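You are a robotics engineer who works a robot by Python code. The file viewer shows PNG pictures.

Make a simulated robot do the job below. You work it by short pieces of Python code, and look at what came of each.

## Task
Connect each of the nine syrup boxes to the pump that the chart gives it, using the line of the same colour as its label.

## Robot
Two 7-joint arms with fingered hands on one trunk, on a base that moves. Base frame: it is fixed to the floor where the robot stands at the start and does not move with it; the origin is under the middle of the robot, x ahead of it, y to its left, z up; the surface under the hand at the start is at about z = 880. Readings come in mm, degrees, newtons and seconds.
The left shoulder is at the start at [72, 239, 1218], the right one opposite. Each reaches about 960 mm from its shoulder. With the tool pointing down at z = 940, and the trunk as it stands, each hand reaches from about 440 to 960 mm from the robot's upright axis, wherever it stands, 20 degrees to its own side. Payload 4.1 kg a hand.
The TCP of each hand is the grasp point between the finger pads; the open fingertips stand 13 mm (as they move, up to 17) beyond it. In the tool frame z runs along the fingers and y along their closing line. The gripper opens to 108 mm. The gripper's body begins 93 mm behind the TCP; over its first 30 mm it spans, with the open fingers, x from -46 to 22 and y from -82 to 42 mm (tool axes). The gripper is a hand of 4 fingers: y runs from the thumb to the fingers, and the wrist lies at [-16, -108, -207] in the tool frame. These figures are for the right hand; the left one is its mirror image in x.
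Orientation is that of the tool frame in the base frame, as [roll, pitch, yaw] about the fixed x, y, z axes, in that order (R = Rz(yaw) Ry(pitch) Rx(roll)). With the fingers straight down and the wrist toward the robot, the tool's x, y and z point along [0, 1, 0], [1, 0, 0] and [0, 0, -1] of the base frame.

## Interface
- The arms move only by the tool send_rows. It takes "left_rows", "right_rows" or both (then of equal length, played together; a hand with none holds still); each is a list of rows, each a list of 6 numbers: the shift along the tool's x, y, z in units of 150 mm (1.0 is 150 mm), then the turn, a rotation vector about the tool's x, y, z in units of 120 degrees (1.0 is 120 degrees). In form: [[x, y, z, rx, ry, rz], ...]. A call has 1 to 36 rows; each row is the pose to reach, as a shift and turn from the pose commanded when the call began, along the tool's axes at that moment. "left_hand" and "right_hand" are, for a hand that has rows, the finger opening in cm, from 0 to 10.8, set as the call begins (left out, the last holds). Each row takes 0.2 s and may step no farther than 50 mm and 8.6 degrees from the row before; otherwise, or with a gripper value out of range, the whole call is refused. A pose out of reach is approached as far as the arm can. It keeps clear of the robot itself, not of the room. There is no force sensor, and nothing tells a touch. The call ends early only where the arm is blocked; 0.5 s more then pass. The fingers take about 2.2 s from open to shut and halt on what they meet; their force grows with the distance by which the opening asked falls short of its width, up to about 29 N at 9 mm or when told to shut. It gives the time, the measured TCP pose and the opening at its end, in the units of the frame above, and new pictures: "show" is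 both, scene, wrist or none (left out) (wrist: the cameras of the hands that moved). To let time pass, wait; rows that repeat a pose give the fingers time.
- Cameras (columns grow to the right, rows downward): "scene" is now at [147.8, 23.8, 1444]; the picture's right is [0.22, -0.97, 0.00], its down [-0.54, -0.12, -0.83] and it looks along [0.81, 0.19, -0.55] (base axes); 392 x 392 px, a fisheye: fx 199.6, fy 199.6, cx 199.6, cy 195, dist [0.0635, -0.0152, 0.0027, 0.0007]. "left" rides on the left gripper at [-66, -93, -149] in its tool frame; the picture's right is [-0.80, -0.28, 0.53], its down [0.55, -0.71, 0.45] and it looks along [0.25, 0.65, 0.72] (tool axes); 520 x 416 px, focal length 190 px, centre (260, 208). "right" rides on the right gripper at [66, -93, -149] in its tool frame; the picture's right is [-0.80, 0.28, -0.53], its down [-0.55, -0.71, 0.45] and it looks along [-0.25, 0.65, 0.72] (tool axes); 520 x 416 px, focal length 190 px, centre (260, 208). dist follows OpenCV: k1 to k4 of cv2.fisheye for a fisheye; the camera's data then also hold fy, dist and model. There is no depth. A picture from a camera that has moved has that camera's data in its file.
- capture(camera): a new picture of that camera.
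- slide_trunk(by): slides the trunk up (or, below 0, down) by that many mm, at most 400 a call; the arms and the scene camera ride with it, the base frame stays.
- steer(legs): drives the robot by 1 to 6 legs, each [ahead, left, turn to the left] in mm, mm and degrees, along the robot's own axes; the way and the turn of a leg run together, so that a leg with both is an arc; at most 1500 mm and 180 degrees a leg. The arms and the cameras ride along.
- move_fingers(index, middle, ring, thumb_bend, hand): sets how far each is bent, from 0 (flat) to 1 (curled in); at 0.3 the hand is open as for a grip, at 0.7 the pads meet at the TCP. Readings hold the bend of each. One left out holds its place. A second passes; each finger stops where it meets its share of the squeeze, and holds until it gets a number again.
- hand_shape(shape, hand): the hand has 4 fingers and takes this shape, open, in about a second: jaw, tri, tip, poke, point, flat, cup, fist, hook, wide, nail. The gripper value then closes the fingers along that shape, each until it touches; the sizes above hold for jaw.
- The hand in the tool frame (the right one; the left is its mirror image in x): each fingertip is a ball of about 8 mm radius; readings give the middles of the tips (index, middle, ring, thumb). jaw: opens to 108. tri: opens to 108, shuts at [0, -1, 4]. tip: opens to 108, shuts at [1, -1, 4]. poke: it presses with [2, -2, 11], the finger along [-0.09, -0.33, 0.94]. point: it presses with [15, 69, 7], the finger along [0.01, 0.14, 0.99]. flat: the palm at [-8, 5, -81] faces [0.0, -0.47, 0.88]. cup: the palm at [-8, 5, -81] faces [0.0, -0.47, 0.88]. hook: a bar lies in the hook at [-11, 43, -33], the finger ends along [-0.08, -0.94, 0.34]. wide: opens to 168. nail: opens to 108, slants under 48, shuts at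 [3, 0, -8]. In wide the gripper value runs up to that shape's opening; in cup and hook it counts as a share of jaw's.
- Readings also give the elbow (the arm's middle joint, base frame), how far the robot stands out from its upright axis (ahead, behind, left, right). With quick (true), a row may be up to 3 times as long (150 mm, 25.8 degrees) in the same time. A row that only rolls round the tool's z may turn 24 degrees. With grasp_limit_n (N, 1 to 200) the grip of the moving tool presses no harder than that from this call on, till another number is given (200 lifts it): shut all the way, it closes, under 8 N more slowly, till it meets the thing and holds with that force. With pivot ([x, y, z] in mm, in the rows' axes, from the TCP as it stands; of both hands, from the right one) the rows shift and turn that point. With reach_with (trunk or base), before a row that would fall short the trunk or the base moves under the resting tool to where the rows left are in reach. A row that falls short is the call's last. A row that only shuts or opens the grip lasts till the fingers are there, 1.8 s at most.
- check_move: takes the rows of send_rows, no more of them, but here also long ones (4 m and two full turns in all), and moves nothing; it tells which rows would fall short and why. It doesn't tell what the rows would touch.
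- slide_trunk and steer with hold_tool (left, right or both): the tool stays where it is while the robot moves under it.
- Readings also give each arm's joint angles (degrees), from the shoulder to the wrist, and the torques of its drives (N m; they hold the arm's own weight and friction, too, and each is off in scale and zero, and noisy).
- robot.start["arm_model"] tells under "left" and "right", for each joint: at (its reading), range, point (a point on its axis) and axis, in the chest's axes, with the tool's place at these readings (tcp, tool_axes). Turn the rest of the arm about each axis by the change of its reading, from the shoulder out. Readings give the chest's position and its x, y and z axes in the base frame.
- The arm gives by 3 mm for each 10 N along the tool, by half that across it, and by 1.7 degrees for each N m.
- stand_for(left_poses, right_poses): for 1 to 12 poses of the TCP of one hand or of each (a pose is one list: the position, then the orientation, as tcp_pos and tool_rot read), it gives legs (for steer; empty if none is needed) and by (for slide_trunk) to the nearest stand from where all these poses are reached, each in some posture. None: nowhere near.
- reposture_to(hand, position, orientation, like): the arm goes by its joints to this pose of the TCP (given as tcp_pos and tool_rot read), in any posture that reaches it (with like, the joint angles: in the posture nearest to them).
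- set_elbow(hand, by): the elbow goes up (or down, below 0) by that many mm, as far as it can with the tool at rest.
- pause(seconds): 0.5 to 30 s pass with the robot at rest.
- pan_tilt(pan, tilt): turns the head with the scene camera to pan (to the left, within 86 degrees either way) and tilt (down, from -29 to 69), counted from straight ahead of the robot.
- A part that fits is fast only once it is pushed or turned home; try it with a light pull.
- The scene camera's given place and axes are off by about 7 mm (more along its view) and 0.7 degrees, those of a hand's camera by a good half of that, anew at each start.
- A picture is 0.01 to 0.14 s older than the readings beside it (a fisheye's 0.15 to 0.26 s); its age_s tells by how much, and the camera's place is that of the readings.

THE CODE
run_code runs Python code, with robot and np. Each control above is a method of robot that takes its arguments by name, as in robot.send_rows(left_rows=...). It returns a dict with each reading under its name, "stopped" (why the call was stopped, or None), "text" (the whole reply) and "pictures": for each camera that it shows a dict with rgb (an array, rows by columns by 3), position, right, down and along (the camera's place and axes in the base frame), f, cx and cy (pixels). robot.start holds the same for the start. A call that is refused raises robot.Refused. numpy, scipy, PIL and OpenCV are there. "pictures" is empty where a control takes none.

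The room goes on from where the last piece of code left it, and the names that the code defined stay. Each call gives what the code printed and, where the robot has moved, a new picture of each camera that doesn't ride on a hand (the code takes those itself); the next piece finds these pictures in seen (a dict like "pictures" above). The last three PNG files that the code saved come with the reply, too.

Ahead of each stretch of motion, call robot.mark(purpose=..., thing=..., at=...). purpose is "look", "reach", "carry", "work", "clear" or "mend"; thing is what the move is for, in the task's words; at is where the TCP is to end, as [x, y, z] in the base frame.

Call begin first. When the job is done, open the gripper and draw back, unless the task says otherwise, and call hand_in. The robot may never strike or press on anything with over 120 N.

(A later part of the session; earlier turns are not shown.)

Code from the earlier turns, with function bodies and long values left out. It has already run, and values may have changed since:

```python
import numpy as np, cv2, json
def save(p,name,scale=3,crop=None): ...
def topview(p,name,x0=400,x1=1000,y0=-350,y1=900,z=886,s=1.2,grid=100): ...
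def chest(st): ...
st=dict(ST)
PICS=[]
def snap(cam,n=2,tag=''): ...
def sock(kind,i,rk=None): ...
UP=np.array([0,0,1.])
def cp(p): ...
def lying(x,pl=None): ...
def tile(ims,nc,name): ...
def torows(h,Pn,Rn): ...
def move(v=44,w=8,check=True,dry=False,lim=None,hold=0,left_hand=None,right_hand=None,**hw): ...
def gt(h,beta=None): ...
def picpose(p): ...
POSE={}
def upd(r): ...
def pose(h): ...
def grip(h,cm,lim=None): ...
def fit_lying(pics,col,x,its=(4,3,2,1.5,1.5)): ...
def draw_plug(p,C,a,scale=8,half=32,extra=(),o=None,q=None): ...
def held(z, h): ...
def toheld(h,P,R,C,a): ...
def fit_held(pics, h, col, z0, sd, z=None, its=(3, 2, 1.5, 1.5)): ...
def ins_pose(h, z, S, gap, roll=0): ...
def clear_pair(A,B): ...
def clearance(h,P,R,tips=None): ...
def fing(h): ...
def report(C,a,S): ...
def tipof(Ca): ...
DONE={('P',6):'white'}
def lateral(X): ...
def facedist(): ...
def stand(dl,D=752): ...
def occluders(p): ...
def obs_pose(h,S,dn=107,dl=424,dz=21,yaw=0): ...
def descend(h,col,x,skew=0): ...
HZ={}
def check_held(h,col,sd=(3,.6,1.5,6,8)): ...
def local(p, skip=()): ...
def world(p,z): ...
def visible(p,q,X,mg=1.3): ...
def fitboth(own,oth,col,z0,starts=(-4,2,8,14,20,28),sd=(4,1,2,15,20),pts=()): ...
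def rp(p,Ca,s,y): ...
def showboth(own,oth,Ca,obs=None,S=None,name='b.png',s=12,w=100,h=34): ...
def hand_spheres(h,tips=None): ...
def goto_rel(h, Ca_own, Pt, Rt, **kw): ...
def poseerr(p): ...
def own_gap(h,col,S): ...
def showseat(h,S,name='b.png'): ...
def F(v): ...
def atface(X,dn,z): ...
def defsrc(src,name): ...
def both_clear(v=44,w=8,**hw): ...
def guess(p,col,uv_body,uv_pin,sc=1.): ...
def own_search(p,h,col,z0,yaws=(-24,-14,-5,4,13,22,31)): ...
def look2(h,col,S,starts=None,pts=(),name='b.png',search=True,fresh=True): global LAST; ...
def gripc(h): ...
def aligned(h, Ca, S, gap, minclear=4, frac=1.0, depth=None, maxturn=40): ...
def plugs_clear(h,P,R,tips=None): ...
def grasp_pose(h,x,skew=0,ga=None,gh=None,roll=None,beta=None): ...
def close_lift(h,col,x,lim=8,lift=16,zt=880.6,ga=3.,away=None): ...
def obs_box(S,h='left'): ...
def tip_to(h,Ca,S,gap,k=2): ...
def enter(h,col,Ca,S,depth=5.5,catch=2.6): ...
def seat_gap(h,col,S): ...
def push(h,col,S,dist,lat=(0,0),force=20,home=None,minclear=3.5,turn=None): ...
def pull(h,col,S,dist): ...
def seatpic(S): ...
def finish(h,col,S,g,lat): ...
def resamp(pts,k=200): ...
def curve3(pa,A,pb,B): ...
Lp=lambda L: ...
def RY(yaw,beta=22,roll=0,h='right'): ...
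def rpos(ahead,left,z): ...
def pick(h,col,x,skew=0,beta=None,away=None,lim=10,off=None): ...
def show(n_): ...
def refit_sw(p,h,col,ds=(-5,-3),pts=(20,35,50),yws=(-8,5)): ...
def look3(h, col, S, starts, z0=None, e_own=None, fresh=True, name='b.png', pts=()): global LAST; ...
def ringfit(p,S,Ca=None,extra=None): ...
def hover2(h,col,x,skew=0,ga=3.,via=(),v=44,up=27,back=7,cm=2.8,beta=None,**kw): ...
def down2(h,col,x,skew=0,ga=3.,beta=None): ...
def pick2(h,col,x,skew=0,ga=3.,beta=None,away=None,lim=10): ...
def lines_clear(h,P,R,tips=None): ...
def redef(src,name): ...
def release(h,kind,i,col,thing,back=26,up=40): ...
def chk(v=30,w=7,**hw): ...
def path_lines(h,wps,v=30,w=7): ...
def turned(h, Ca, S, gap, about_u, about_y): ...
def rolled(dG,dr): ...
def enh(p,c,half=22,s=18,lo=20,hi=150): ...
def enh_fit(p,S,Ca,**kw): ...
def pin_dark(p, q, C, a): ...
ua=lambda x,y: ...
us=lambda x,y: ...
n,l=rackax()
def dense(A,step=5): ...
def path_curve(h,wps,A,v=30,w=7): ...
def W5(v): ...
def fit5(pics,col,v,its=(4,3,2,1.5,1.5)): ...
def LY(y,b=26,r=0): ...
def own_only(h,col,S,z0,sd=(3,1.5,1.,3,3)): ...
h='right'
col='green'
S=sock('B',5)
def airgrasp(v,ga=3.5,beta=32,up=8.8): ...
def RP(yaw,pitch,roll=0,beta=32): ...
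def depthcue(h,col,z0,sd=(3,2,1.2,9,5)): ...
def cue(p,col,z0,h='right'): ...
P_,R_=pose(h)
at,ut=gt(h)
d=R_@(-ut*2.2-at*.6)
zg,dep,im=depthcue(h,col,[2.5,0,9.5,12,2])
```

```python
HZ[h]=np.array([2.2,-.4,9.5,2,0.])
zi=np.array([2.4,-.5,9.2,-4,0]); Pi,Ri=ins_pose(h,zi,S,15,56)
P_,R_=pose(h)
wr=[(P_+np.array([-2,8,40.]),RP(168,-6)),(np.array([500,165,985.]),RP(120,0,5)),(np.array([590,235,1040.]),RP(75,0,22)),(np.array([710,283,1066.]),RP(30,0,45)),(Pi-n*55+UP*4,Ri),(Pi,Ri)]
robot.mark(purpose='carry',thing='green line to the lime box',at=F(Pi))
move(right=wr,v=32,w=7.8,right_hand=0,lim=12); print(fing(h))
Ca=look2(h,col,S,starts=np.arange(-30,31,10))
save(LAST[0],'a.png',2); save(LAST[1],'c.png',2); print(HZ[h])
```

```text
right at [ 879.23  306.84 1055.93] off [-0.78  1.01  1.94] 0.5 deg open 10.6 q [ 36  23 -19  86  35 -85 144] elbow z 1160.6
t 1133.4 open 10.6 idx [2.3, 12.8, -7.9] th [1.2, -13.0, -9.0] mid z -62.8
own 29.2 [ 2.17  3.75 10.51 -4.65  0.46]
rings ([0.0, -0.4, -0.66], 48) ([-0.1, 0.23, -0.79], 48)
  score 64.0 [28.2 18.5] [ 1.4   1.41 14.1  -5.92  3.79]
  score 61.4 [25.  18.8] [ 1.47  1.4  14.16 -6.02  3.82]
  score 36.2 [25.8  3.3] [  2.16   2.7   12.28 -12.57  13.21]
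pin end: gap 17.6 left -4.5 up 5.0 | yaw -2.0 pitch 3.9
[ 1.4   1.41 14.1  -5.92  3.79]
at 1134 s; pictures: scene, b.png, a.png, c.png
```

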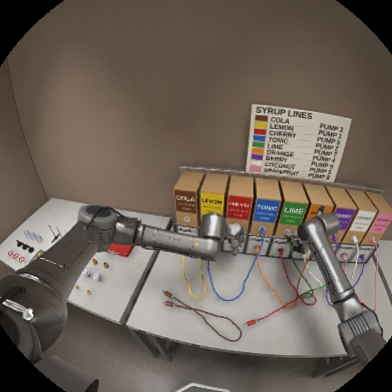

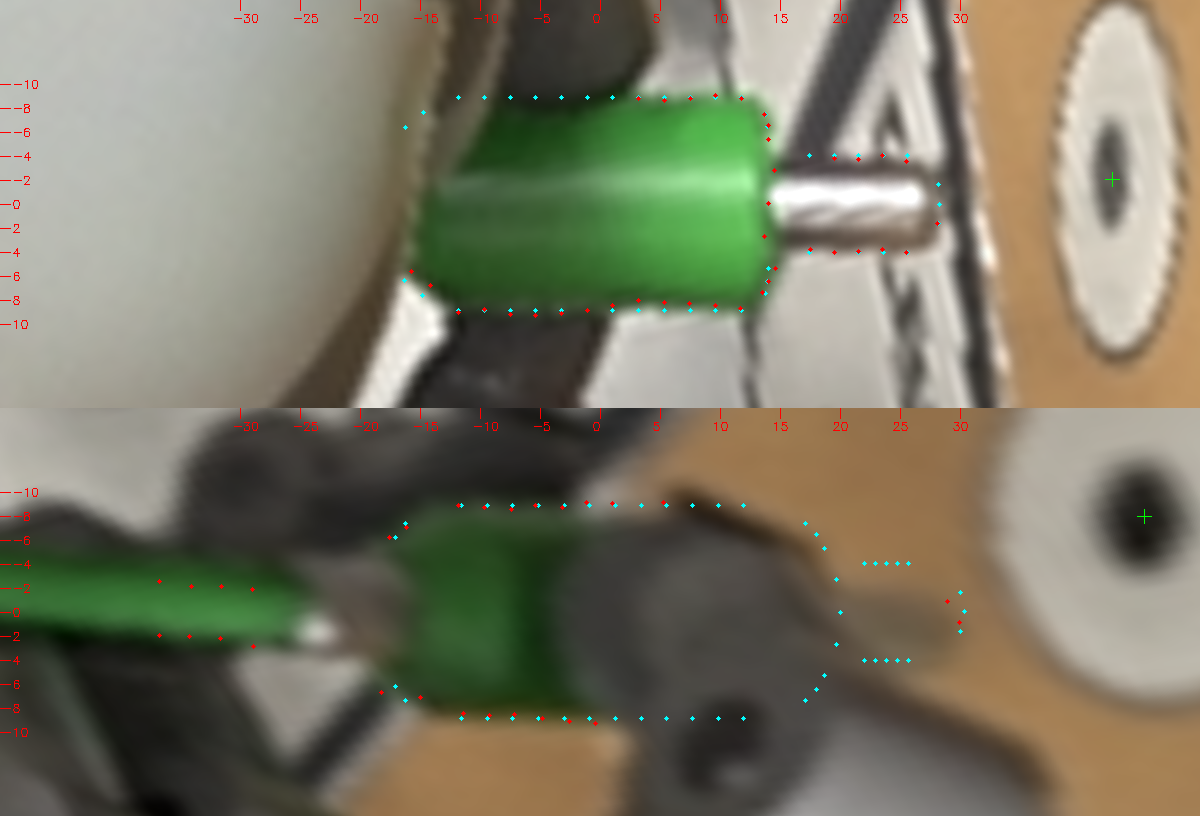

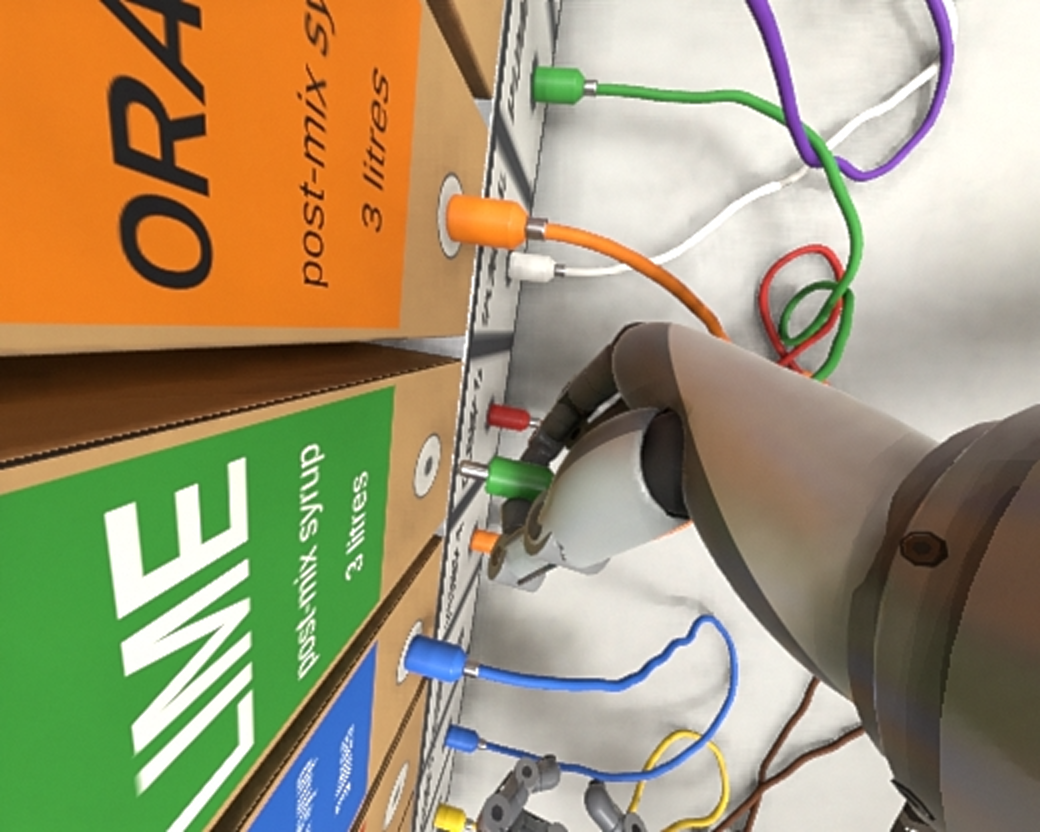

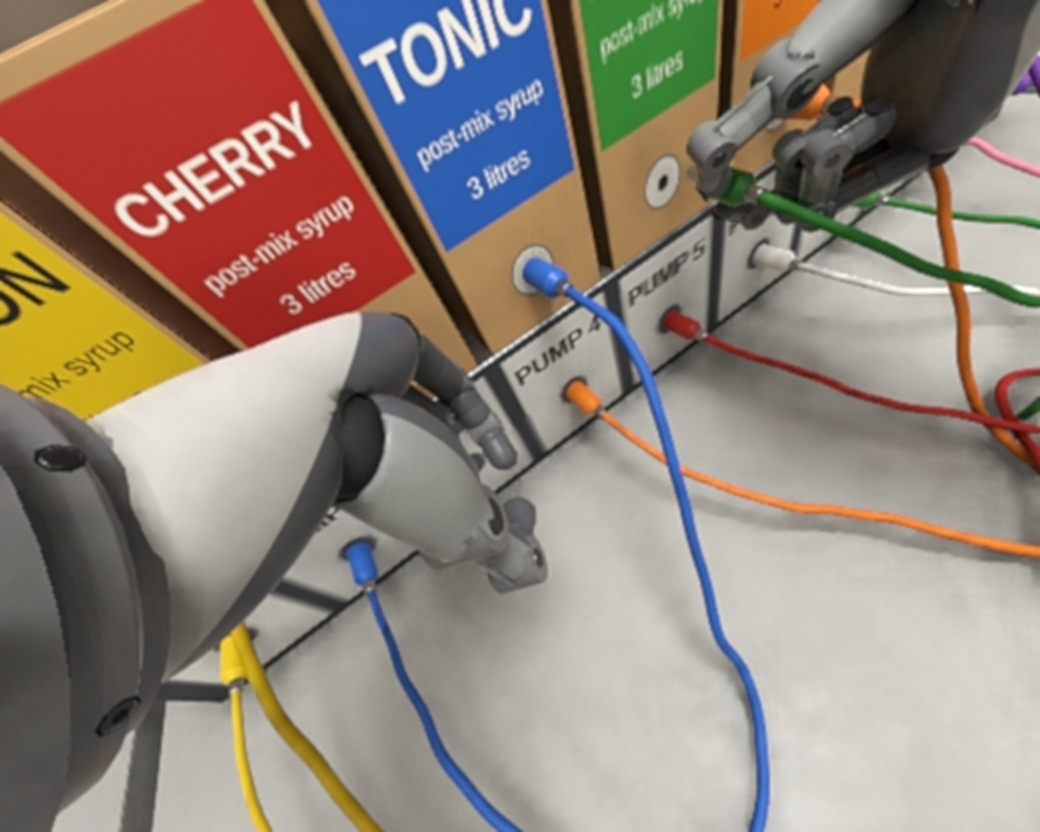

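```python
POSE[h]=poseerr(LAST[0]); Pt,Rt=aligned(h,Ca,S,gap=5,frac=.6,depth=5.5)
move(right=[(Pt,Rt)],v=7,w=3,check=False,right_hand=0,lim=9); print(fing(h))
Ca=look2(h,col,S,search=False,starts=HZ[h][4]+np.array([-4,0,4]))
T_=tipof(Ca)-S
if abs(T_@l)<4 and abs(T_[2])<4 and st['right_opening']>6:
    robot.mark(purpose='work',thing='green plug into the lime box',at=F(pose(h)[0]+n*19))
    g,Ca,lat=enter(h,col,Ca,S)
```

```text
left tipped by 0.0, clearance 16.9
right at [ 890.64  312.91 1050.66] off [ 0.83  0.33 -1.33] 0.3 deg open 10.5 q [ 39  22 -19  81  37 -85 142] elbow z 1167.2
t 1134.9 open 10.5 idx [3.7, 12.8, -6.9] th [2.5, -12.8, -9.7] mid z -62.8
rings ([-0.15, -0.42, -0.6], 43) ([0.07, 1.47, -0.65], 27)
  score 61.8 [21.3 17.8] [ 2.02  1.08 14.44 -7.24  5.58]
  score 61.7 [21.3 17.7] [ 2.02  1.09 14.44 -7.24  5.57]
  score 61.4 [21.  17.8] [ 2.01  1.06 14.43 -7.14  5.62]
pin end: gap 3.8 left -0.0 up 0.2 | yaw -1.7 pitch 3.8
hand off [-1.97  0.51 -0.78] t 1136.2 open 7.7 idx [1.7, 11.6, -6.9] th [2.0, -11.5, -9.0] mid z -62.8
rings ([0.86, 0.45, -0.53], 42) ([0.1, 1.4, -0.59], 22)
  score 55.8 [19.2 17. ] [ 1.57  2.24 14.42 -7.01  2.36]
  score 54.7 [17.7 16.9] [ 1.63  2.12 14.43 -7.16  2.4 ]
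  score 54.7 [17.7 16.9] [ 1.62  2.12 14.42 -7.15  2.41]
pin end: gap -3.9 left 0.2 up -0.7 | yaw 1.1 pitch 1.5
body to face 10.5 (free 8.9); grip left -0.4 up -1.5
at 1137 s; pictures: scene, b.png
```

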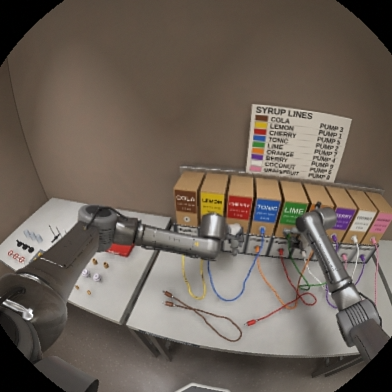

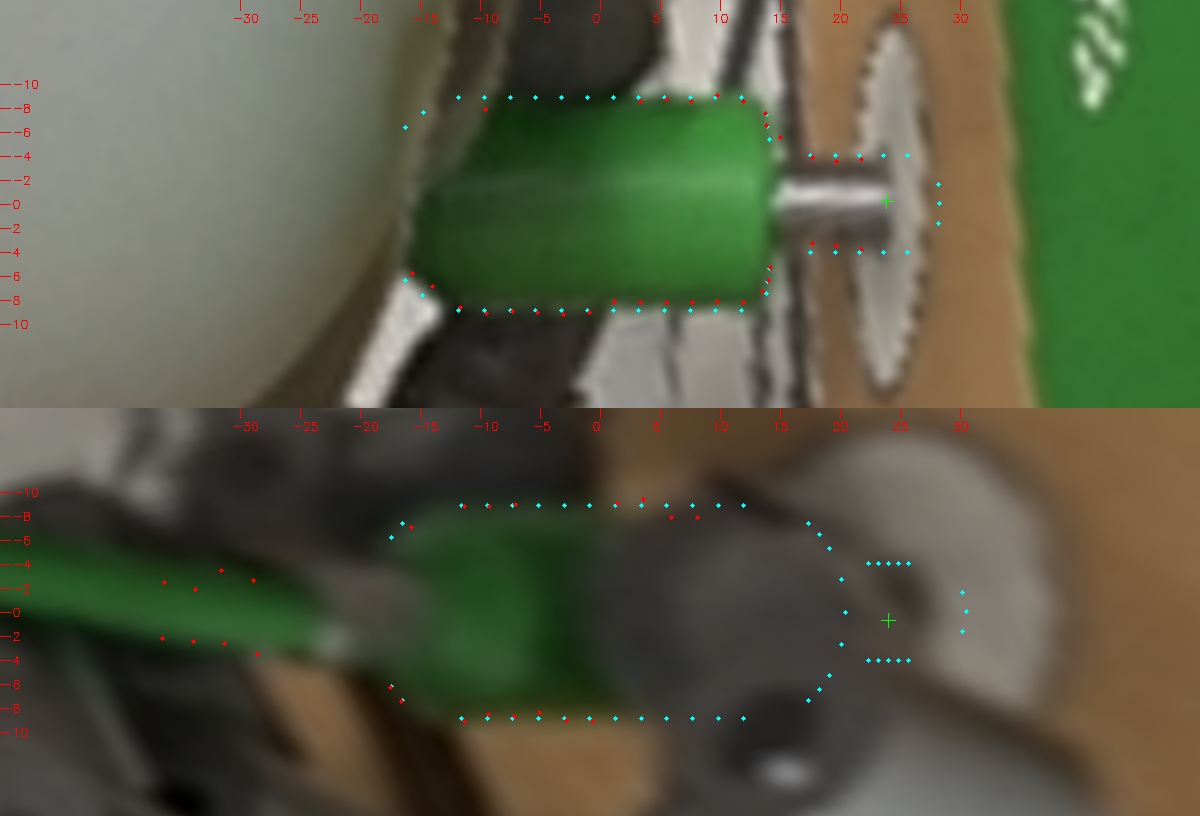

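```python
g,short=push(h,col,S,g+4.0,tuple(np.clip(lat,-1.8,1.8)),force=15); ims=[seatpic(S)]; tile(ims,2,'a.png')
```

```text
rings ([0.05, -0.11, -0.31], 35) ([-0.74, 1.24, -0.69], 18)
  score 55.9 [16.7 18.4] [-0.51  2.81 16.46 -6.55  2.04]
pin end: gap -14.1 left 0.3 up 0.1 | yaw 1.3 pitch 1.2
pushed (back 0.0, turn 0.7): body to face 0.3 arm short 1.5 clear 6.3 t 1138.4 open 4.5 idx [3.5, 10.7, -6.8] th [2.3, -9.3, -8.9] mid z -62.8
at 1138 s; pictures: scene, s.png, a.png
```

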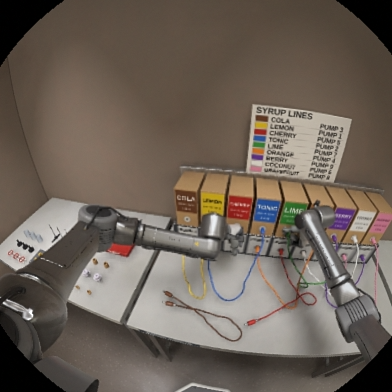

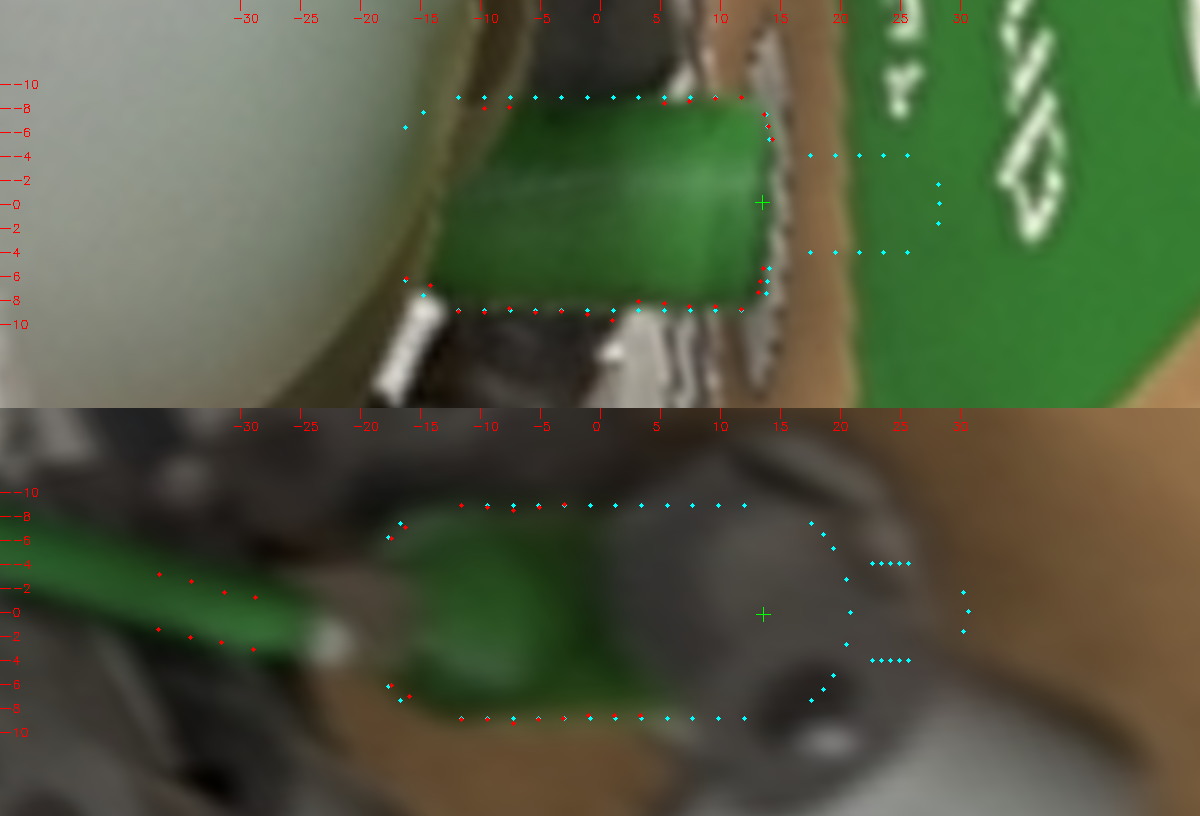

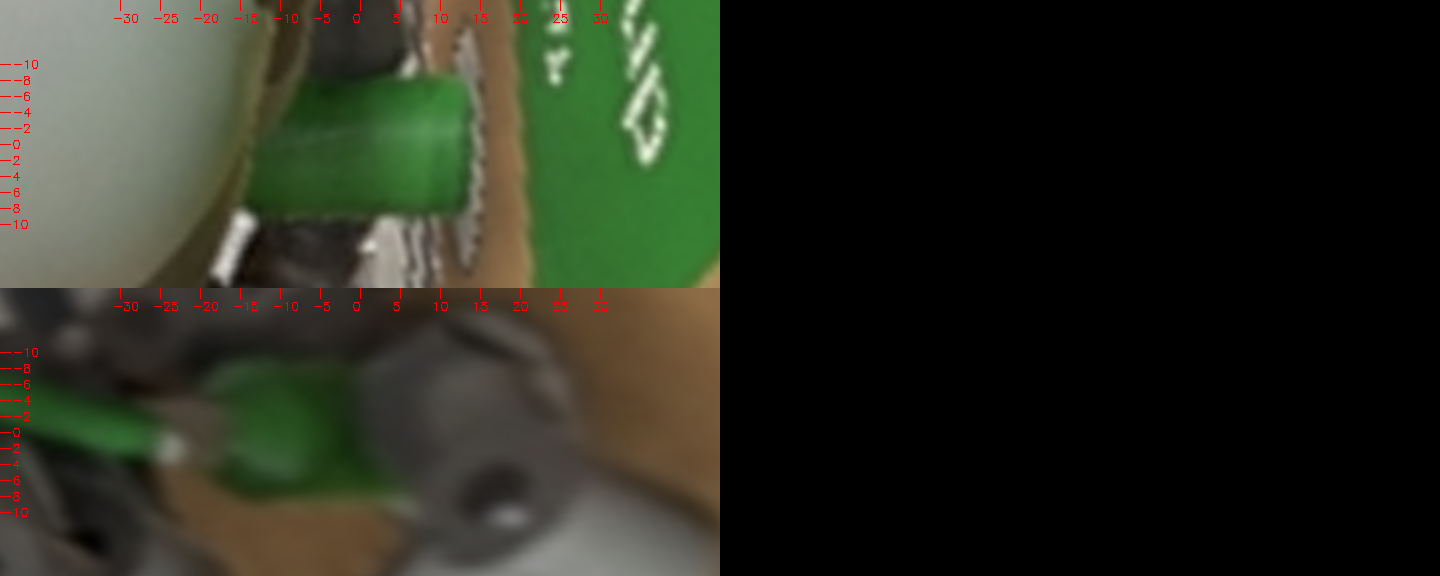

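```python
g=pull(h,col,S,short+3.6); ims.append(seatpic(S)); tile(ims,2,'a.png'); print(fing(h))
```

```text
rings ([0.91, 0.23, -0.51], 38) ([0.67, -0.22, -0.04], 15)
  score 59.5 [21.  17.4] [ 0.2   3.32 16.74 -4.85  2.62]
pin end: gap -14.1 left 0.6 up -0.7 | yaw 0.1 pitch 0.4
pulled: body to face 0.3 hand moved -1.6
t 1139.4 open 3.9 idx [3.5, 10.7, -6.8] th [2.2, -9.0, -10.0] mid z -62.8
at 1139 s; pictures: scene, s.png, a.png
```

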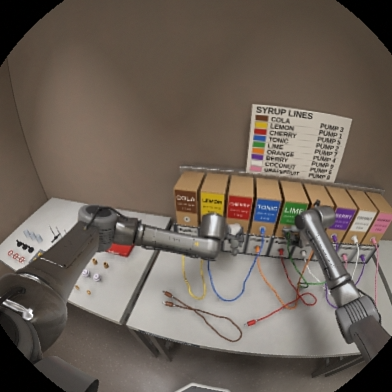

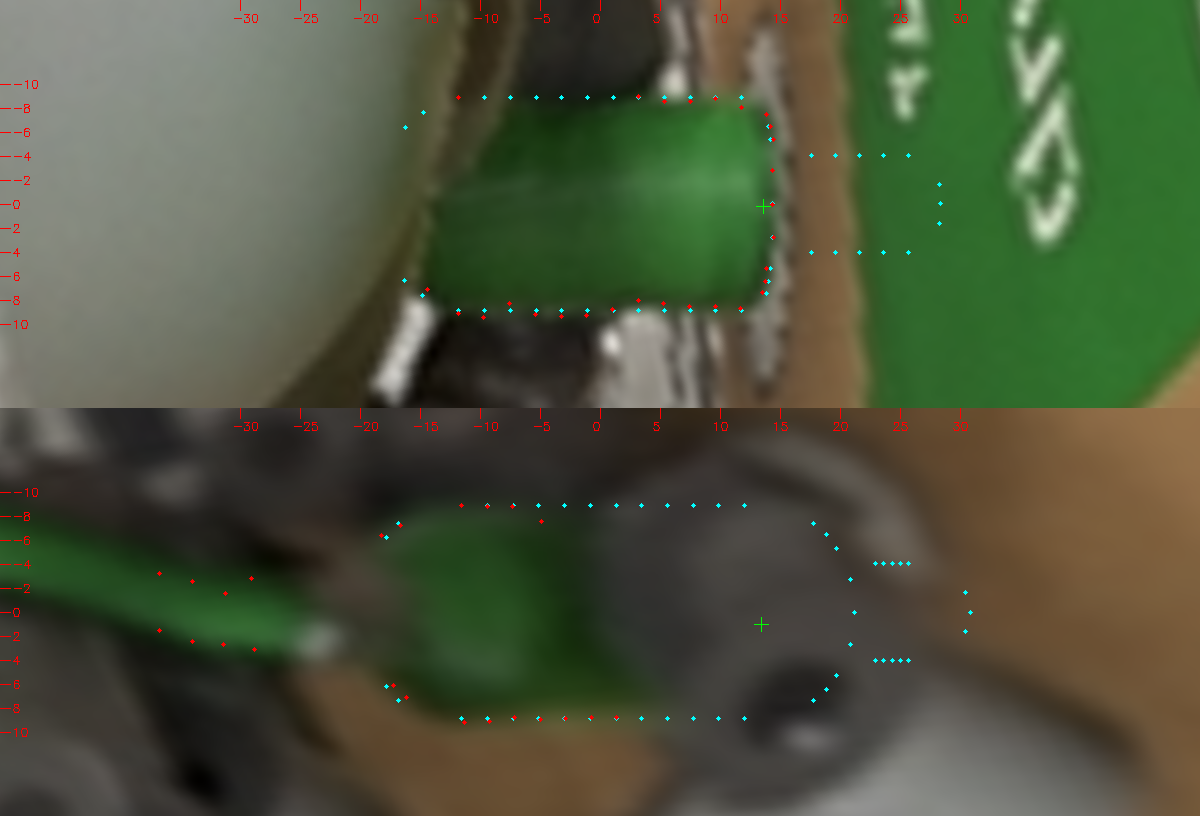

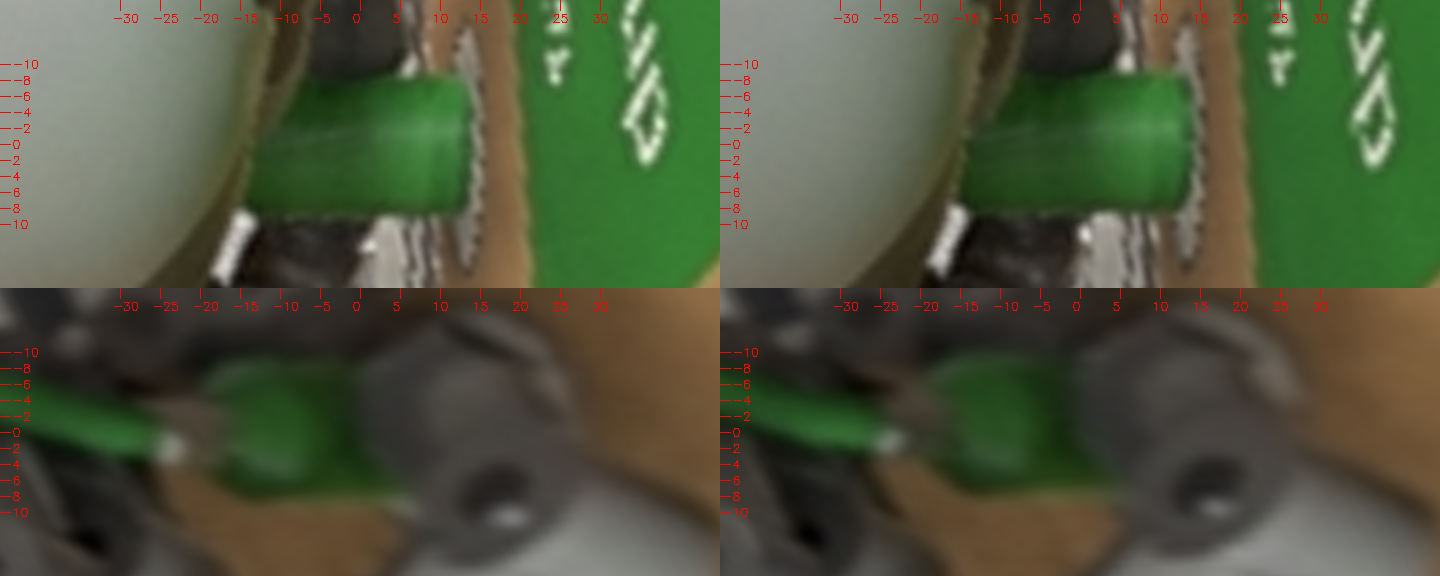

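```python
DONE[('B',5)]='green'
P_,R_=pose(h); u_=R_@gt(h)[1]; u_=u_-n*(u_@n); u_/=np.linalg.norm(u_)
robot.mark(purpose='clear',thing='green plug in the lime box',at=F(P_-n*24+u_*46))
grip(h,3.0)
wrel=[(P_-n*5+u_*22+R_[:,1]*1.5,R_),(P_-n*24+u_*46,R_)]
print(lateral(sock('P',3)),lateral([582,724]))
dl_=lateral(sock('P',3))[0]+250; c_,C_=chest(st); fw=C_[:,0].copy(); fw[2]=0; fw/=np.linalg.norm(fw); lf=np.array([-fw[1],fw[0],0]); disp=fw*(facedist()-765)+lf*dl_
Prt=np.array([590,690,1120.])-disp; S=sock('P',3); Po,Ro=obs_pose('left',S); Plt=Po-n*70+UP*170-disp
wr=wrel+[(np.array([760,300,1130.]),RY(30,30,42)),(Prt,RY(62,30,20))]; wl=[(pose('left')[0]+UP*60-n*10,Ro),(Plt,Ro)]
print(dl_,Prt,Plt,chk(40,8,right=wr,left=wl)); both_clear(40,8,right=wr,left=wl); print(path_lines('right',wr),path_lines('left',wl))
pr=snap('right',1,'r'); save(pr,'a.png',2)
```

```text
right opening 32.3 tips [[0.3, 23.3, -7.6], [-8.8, -3.9, -51.6], [-28.4, -6.7, -57.2], [-0.5, -23.4, -8.8]] t 1140.7
(13.34280374068881, 807.2048001049604) (247.59081000000003, 520.51753)
263.3428037406888 [ 577.76  423.17 1120.  ] [ 651.26  656.46 1130.38] 12 rows: every row is in reach
arms, rack, table, plugs: [[173, 185, 181, 190, 204, 212, 214, 216, 216, 205, 194, 192], [15, 42, 69, 81, 93, 105, 118, 130, 142, 154, 166, 170], [150, 168, 184, 201, 217, 226, 227, 229, 230, 231, 231, 231], [9, 29, 44, 73, 101, 108, 116, 122, 132, 145, 160, 166]]
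{'B6': 22.0, 'B5': 11.3} {}
at 1141 s; pictures: scene, a.png
```

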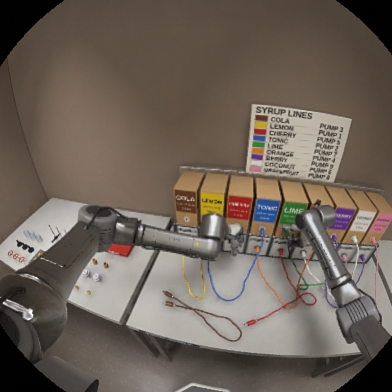

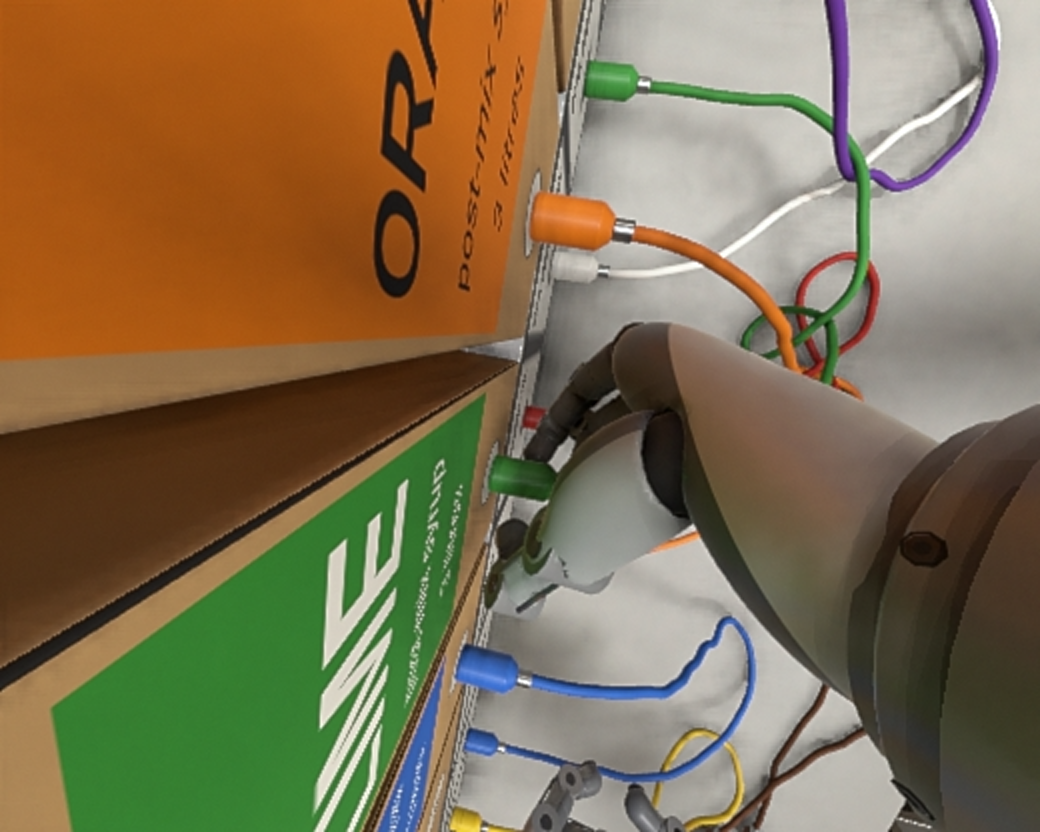

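```python
dl_=340; disp=fw*(facedist()-775)+lf*dl_
Prt=np.array([600,690,1120.])-disp; Plt=Po-n*70+UP*170+l*40-disp
wr=wrel+[(np.array([760,300,1130.]),RY(30,30,42)),(Prt,RY(62,30,20))]; wl=[(pose('left')[0]+UP*60-n*10,Ro),(Plt,Ro)]
print(Prt,Plt,chk(40,8,right=wr,left=wl)); o_=both_clear(40,8,right=wr,left=wl); assert o_[:,0].min()>60
move(right=wr,left=wl,v=40,w=8,right_hand=2.7)
prq=snap('right',1,'r'); plq=snap('left',1,'l')
robot.mark(purpose='reach',thing="brown line's first plug",at=[582.,720.,880.])
stand(dl_,D=775)
pr=snap('right',1,'r'); pl=snap('left',1,'l'); ps=snap('scene',3,'s'); print(local(pr),local(pl),pose('right')[0],pose('left')[0])
save(prq,'a.png',2); save(pr,'b.png',2); topview(cp(ps),'c.png',360,950,50,900,886,1.6,50)
```

```text
[ 607.05  348.3  1120.  ] [ 665.24  621.24 1130.38] 11 rows: every row is in reach
arms, rack, table, plugs: [[173, 184, 178, 185, 198, 209, 220, 231, 236, 232, 231], [16, 44, 68, 80, 93, 106, 119, 131, 144, 157, 161], [150, 169, 186, 202, 219, 226, 228, 229, 231, 231, 231], [9, 29, 46, 76, 105, 112, 120, 128, 137, 149, 154]]
right at [ 606.23  347.17 1119.26] off [-0.82 -1.13 -0.74] 0.4 deg open 26.7 q [  23   39  -40  140   26 -100  115] elbow z 1148.2
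left at [ 664.3   620.93 1131.21] off [-0.93 -0.31  0.83] 0.1 deg open 19.2 q [ 65  66 -86 126  33 -46  88] elbow z 1402.5
base [83.2, 754.0, 7.0] face 775 t 1146.9
(['P3', 'B1', 'B3'], [-0.12, 0.29, 0.26, -0.07, -0.02, -0.01], 0.05) (['B1', 'B3'], [-0.36, 0.37, 0.12, -0.06, -0.05, 0.01], 0.09) [ 599.57  689.23 1119.41] [ 657.22  961.16 1130.6 ]
at 1147 s; pictures: scene, a.png, b.png, c.png
```

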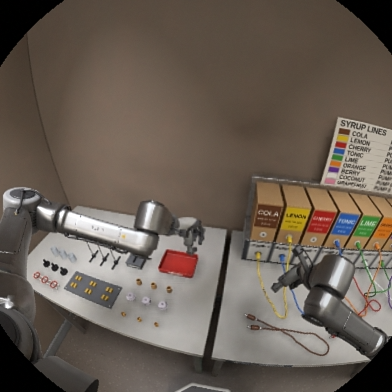

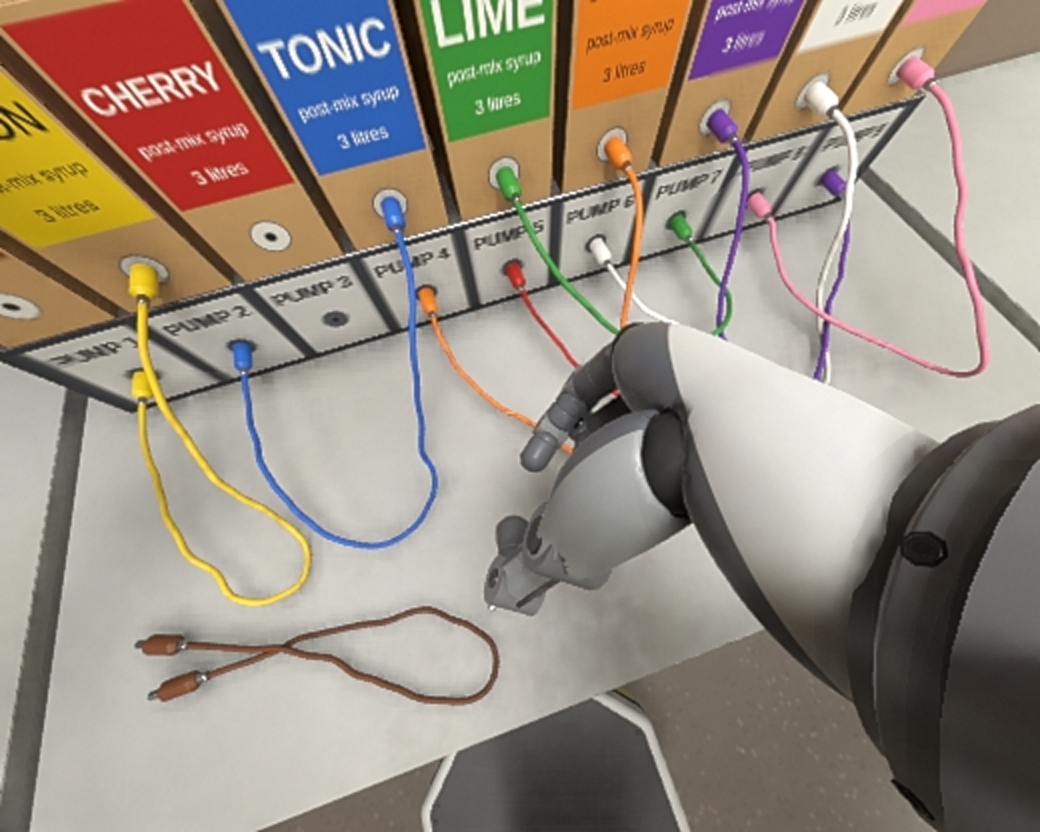

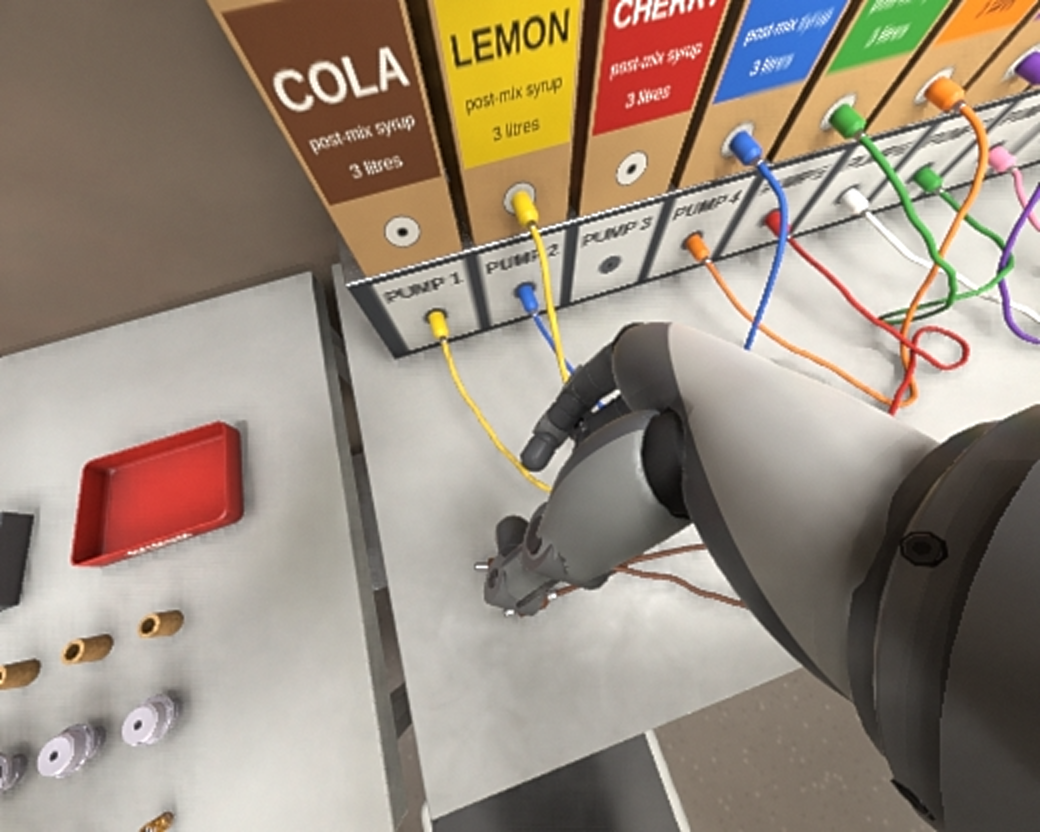

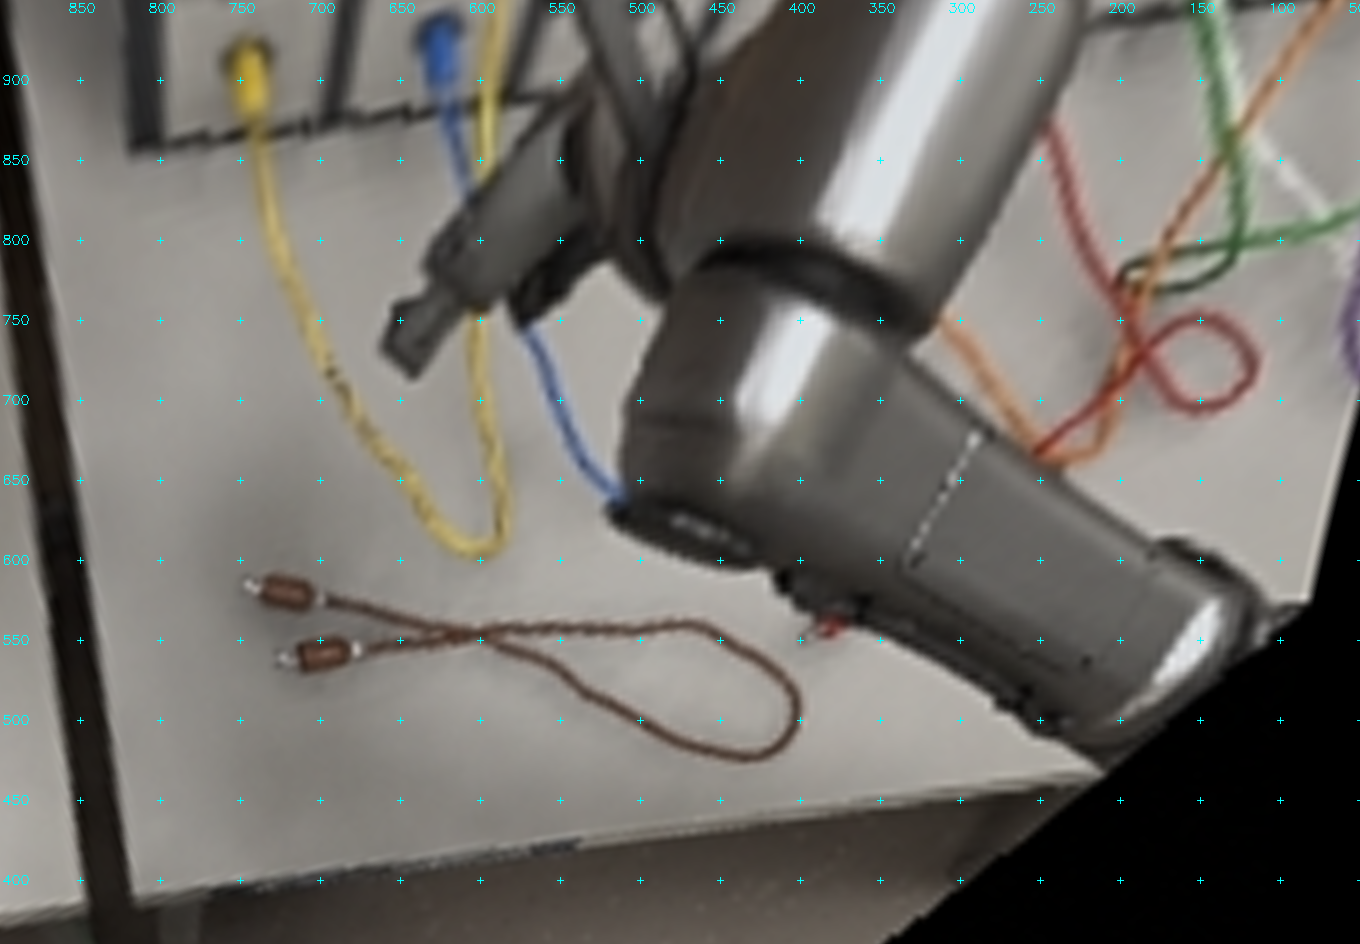

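```python
h='right'; col='brown'; S=sock('P',3); print(local(prq))
xa=guess(prq,'brown',(163,645),(140,645),2.); xb=guess(prq,'brown',(180,686),(153,696),2.)
def plugspheres(x):
    C,a=lying(x); return np.array([C+a*t for t in (-22,-8,0,8,18,24)]),np.array([3.5,9,9,9,4,4.])
c_,r_=hand_spheres(h)
for beta in (32,28):
    for sk in (0,-8,-14,-20):
        Pg,Rg=grasp_pose(h,xa,sk,ga=3,beta=beta); C,a=lying(xa); ln=np.array([C-a*t-UP*min(6,(t-26)*.15) for t in range(26,100,4)])
        print(beta,sk,np.round(Pg),'other plug %.1f'%clear_pair((Pg+c_@Rg.T,r_),plugspheres(xb)),'own line %.1f'%clear_pair((Pg+c_@Rg.T,r_),(ln,np.full(len(ln),2.7))),clearance(h,Pg,Rg))
```

```text
(['P3', 'B3'], [-0.06, 0.18, 0.2, -0.02, -0.0, -0.02], 0.08)
brown [577.2  721.07  77.66] rms 0.57 lateral [-95. 483.] face 289
brown [539.2  698.8   96.95] rms 0.59 lateral [-113.  443.] face 330
32 0 [577. 718. 880.] other plug -7.6 own line 8.6 (np.float64(243.6), np.float64(-0.5))
32 -8 [577. 718. 880.] other plug -7.8 own line 4.3 (np.float64(246.3), np.float64(-0.5))
32 -14 [577. 718. 880.] other plug -6.3 own line 1.0 (np.float64(248.9), np.float64(-0.5))
32 -20 [577. 718. 880.] other plug -3.2 own line -1.8 (np.float64(251.8), np.float64(-0.5))
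28 0 [576. 717. 879.] other plug -7.5 own line 10.5 (np.float64(243.3), np.float64(-0.6))
28 -8 [577. 717. 879.] other plug -7.5 own line 6.0 (np.float64(246.0), np.float64(-0.6))
28 -14 [577. 717. 879.] other plug -6.0 own line 3.0 (np.float64(248.5), np.float64(-0.6))
28 -20 [577. 717. 879.] other plug -2.8 own line 0.8 (np.float64(251.3), np.float64(-0.6))
at 1147 s; pictures: none, as the robot has not moved
```

```python
sk=-8; Pg,Rg=grasp_pose(h,xa,sk,ga=3); a=lying(xa)[1]
Po,Ro=obs_pose('left',S); wl=[(Po,Ro)]
wr=[(Pg+a*20+UP*24,Rg)]
print(chk(34,8,right=wr,left=wl)); o_=both_clear(34,8,right=wr,left=wl); assert o_[:,0].min()>40
move(right=wr,left=wl,v=34,w=8,right_hand=2.7)
p=snap(h,1,'over brown'); x2,e,obs=fit_lying([p],col,xa); print(x2,e); xb2,e2,_=fit_lying([p],col,xb); print(xb2,e2)
tile([draw_plug(p,*lying(x2),8,45,o=obs[0])],1,'a.png'); save(p,'b.png',4,crop=(170,190,370,360))
```

```text
8 rows: every row is in reach
arms, rack, table, plugs: [[223, 211, 202, 196, 193, 194, 199, 201], [200, 189, 178, 167, 157, 146, 136, 133], [215, 185, 155, 125, 94, 64, 34, 23], [199, 198, 202, 205, 197, 193, 188, 183]]
right at [582.53 734.83 901.44] off [ 1.34 -2.74 -2.16] 0.2 deg open 26.7 q [  8  31 -62 108 -22 -62 116] elbow z 1086.5
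left at [733.7  934.46 961.13] off [0.82 1.89 0.74] 0.2 deg open 19.2 q [ 54  45 -86  94  23 -33  85] elbow z 1278.7
[577.26 722.14  78.53] 0.27553896161479713
[540.45 700.08 100.29] 0.00037462717182835676
at 1150 s; pictures: scene, a.png, b.png
```

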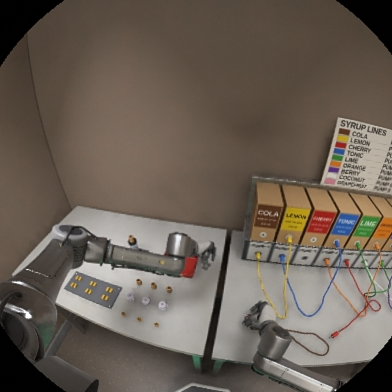

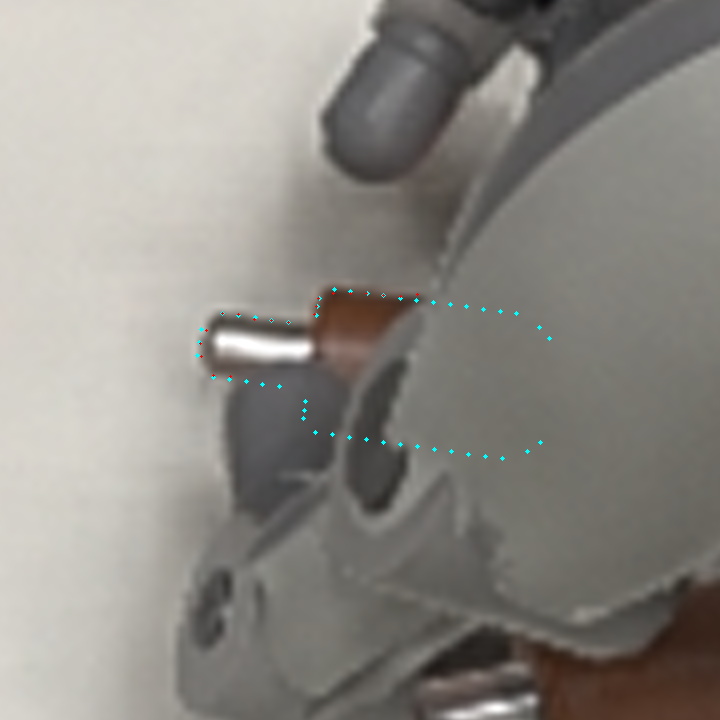

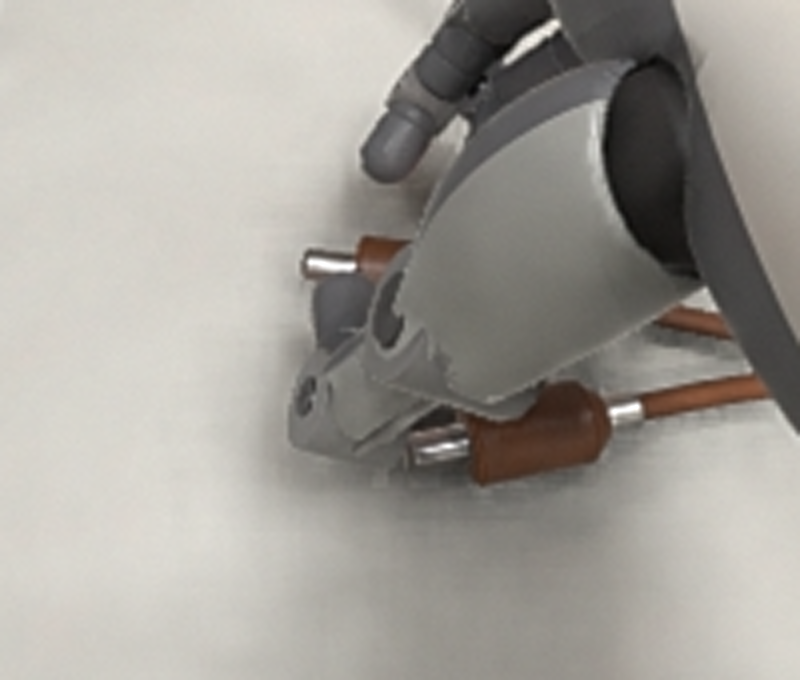

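```python
x=x2; Pg,Rg=grasp_pose(h,x,sk,ga=3.3); a=lying(x)[1]
move(right=[(Pg+a*19+UP*2.0,Rg),(Pg+a*8+UP*.8,Rg),(Pg,Rg)],v=9,w=4)
p=snap(h,1,'at brown'); x2,e,obs=fit_lying([p],col,x); z=toheld(h,*pose(h),*lying(x2)); print(x2,e,z,fing(h))
tile([draw_plug(p,*lying(x2),8,45,o=obs[0])],1,'a.png'); save(p,'b.png',4,crop=(170,190,370,360))
```

```text
right at [575.59 719.03 880.96] off [-1.37  0.22  1.36] 0.5 deg open 26.9 q [  7  33 -62 106 -24 -58 118] elbow z 1088.7
[575.86 718.58  80.94] 0.6719242521910204 [ -0.37   0.41   8.24 -10.79   0.26] t 1151.2 open 26.9 idx [2.4, 21.4, -7.2] th [0.3, -21.6, -9.1] mid z -51.5
at 1151 s; pictures: scene, a.png, b.png
```

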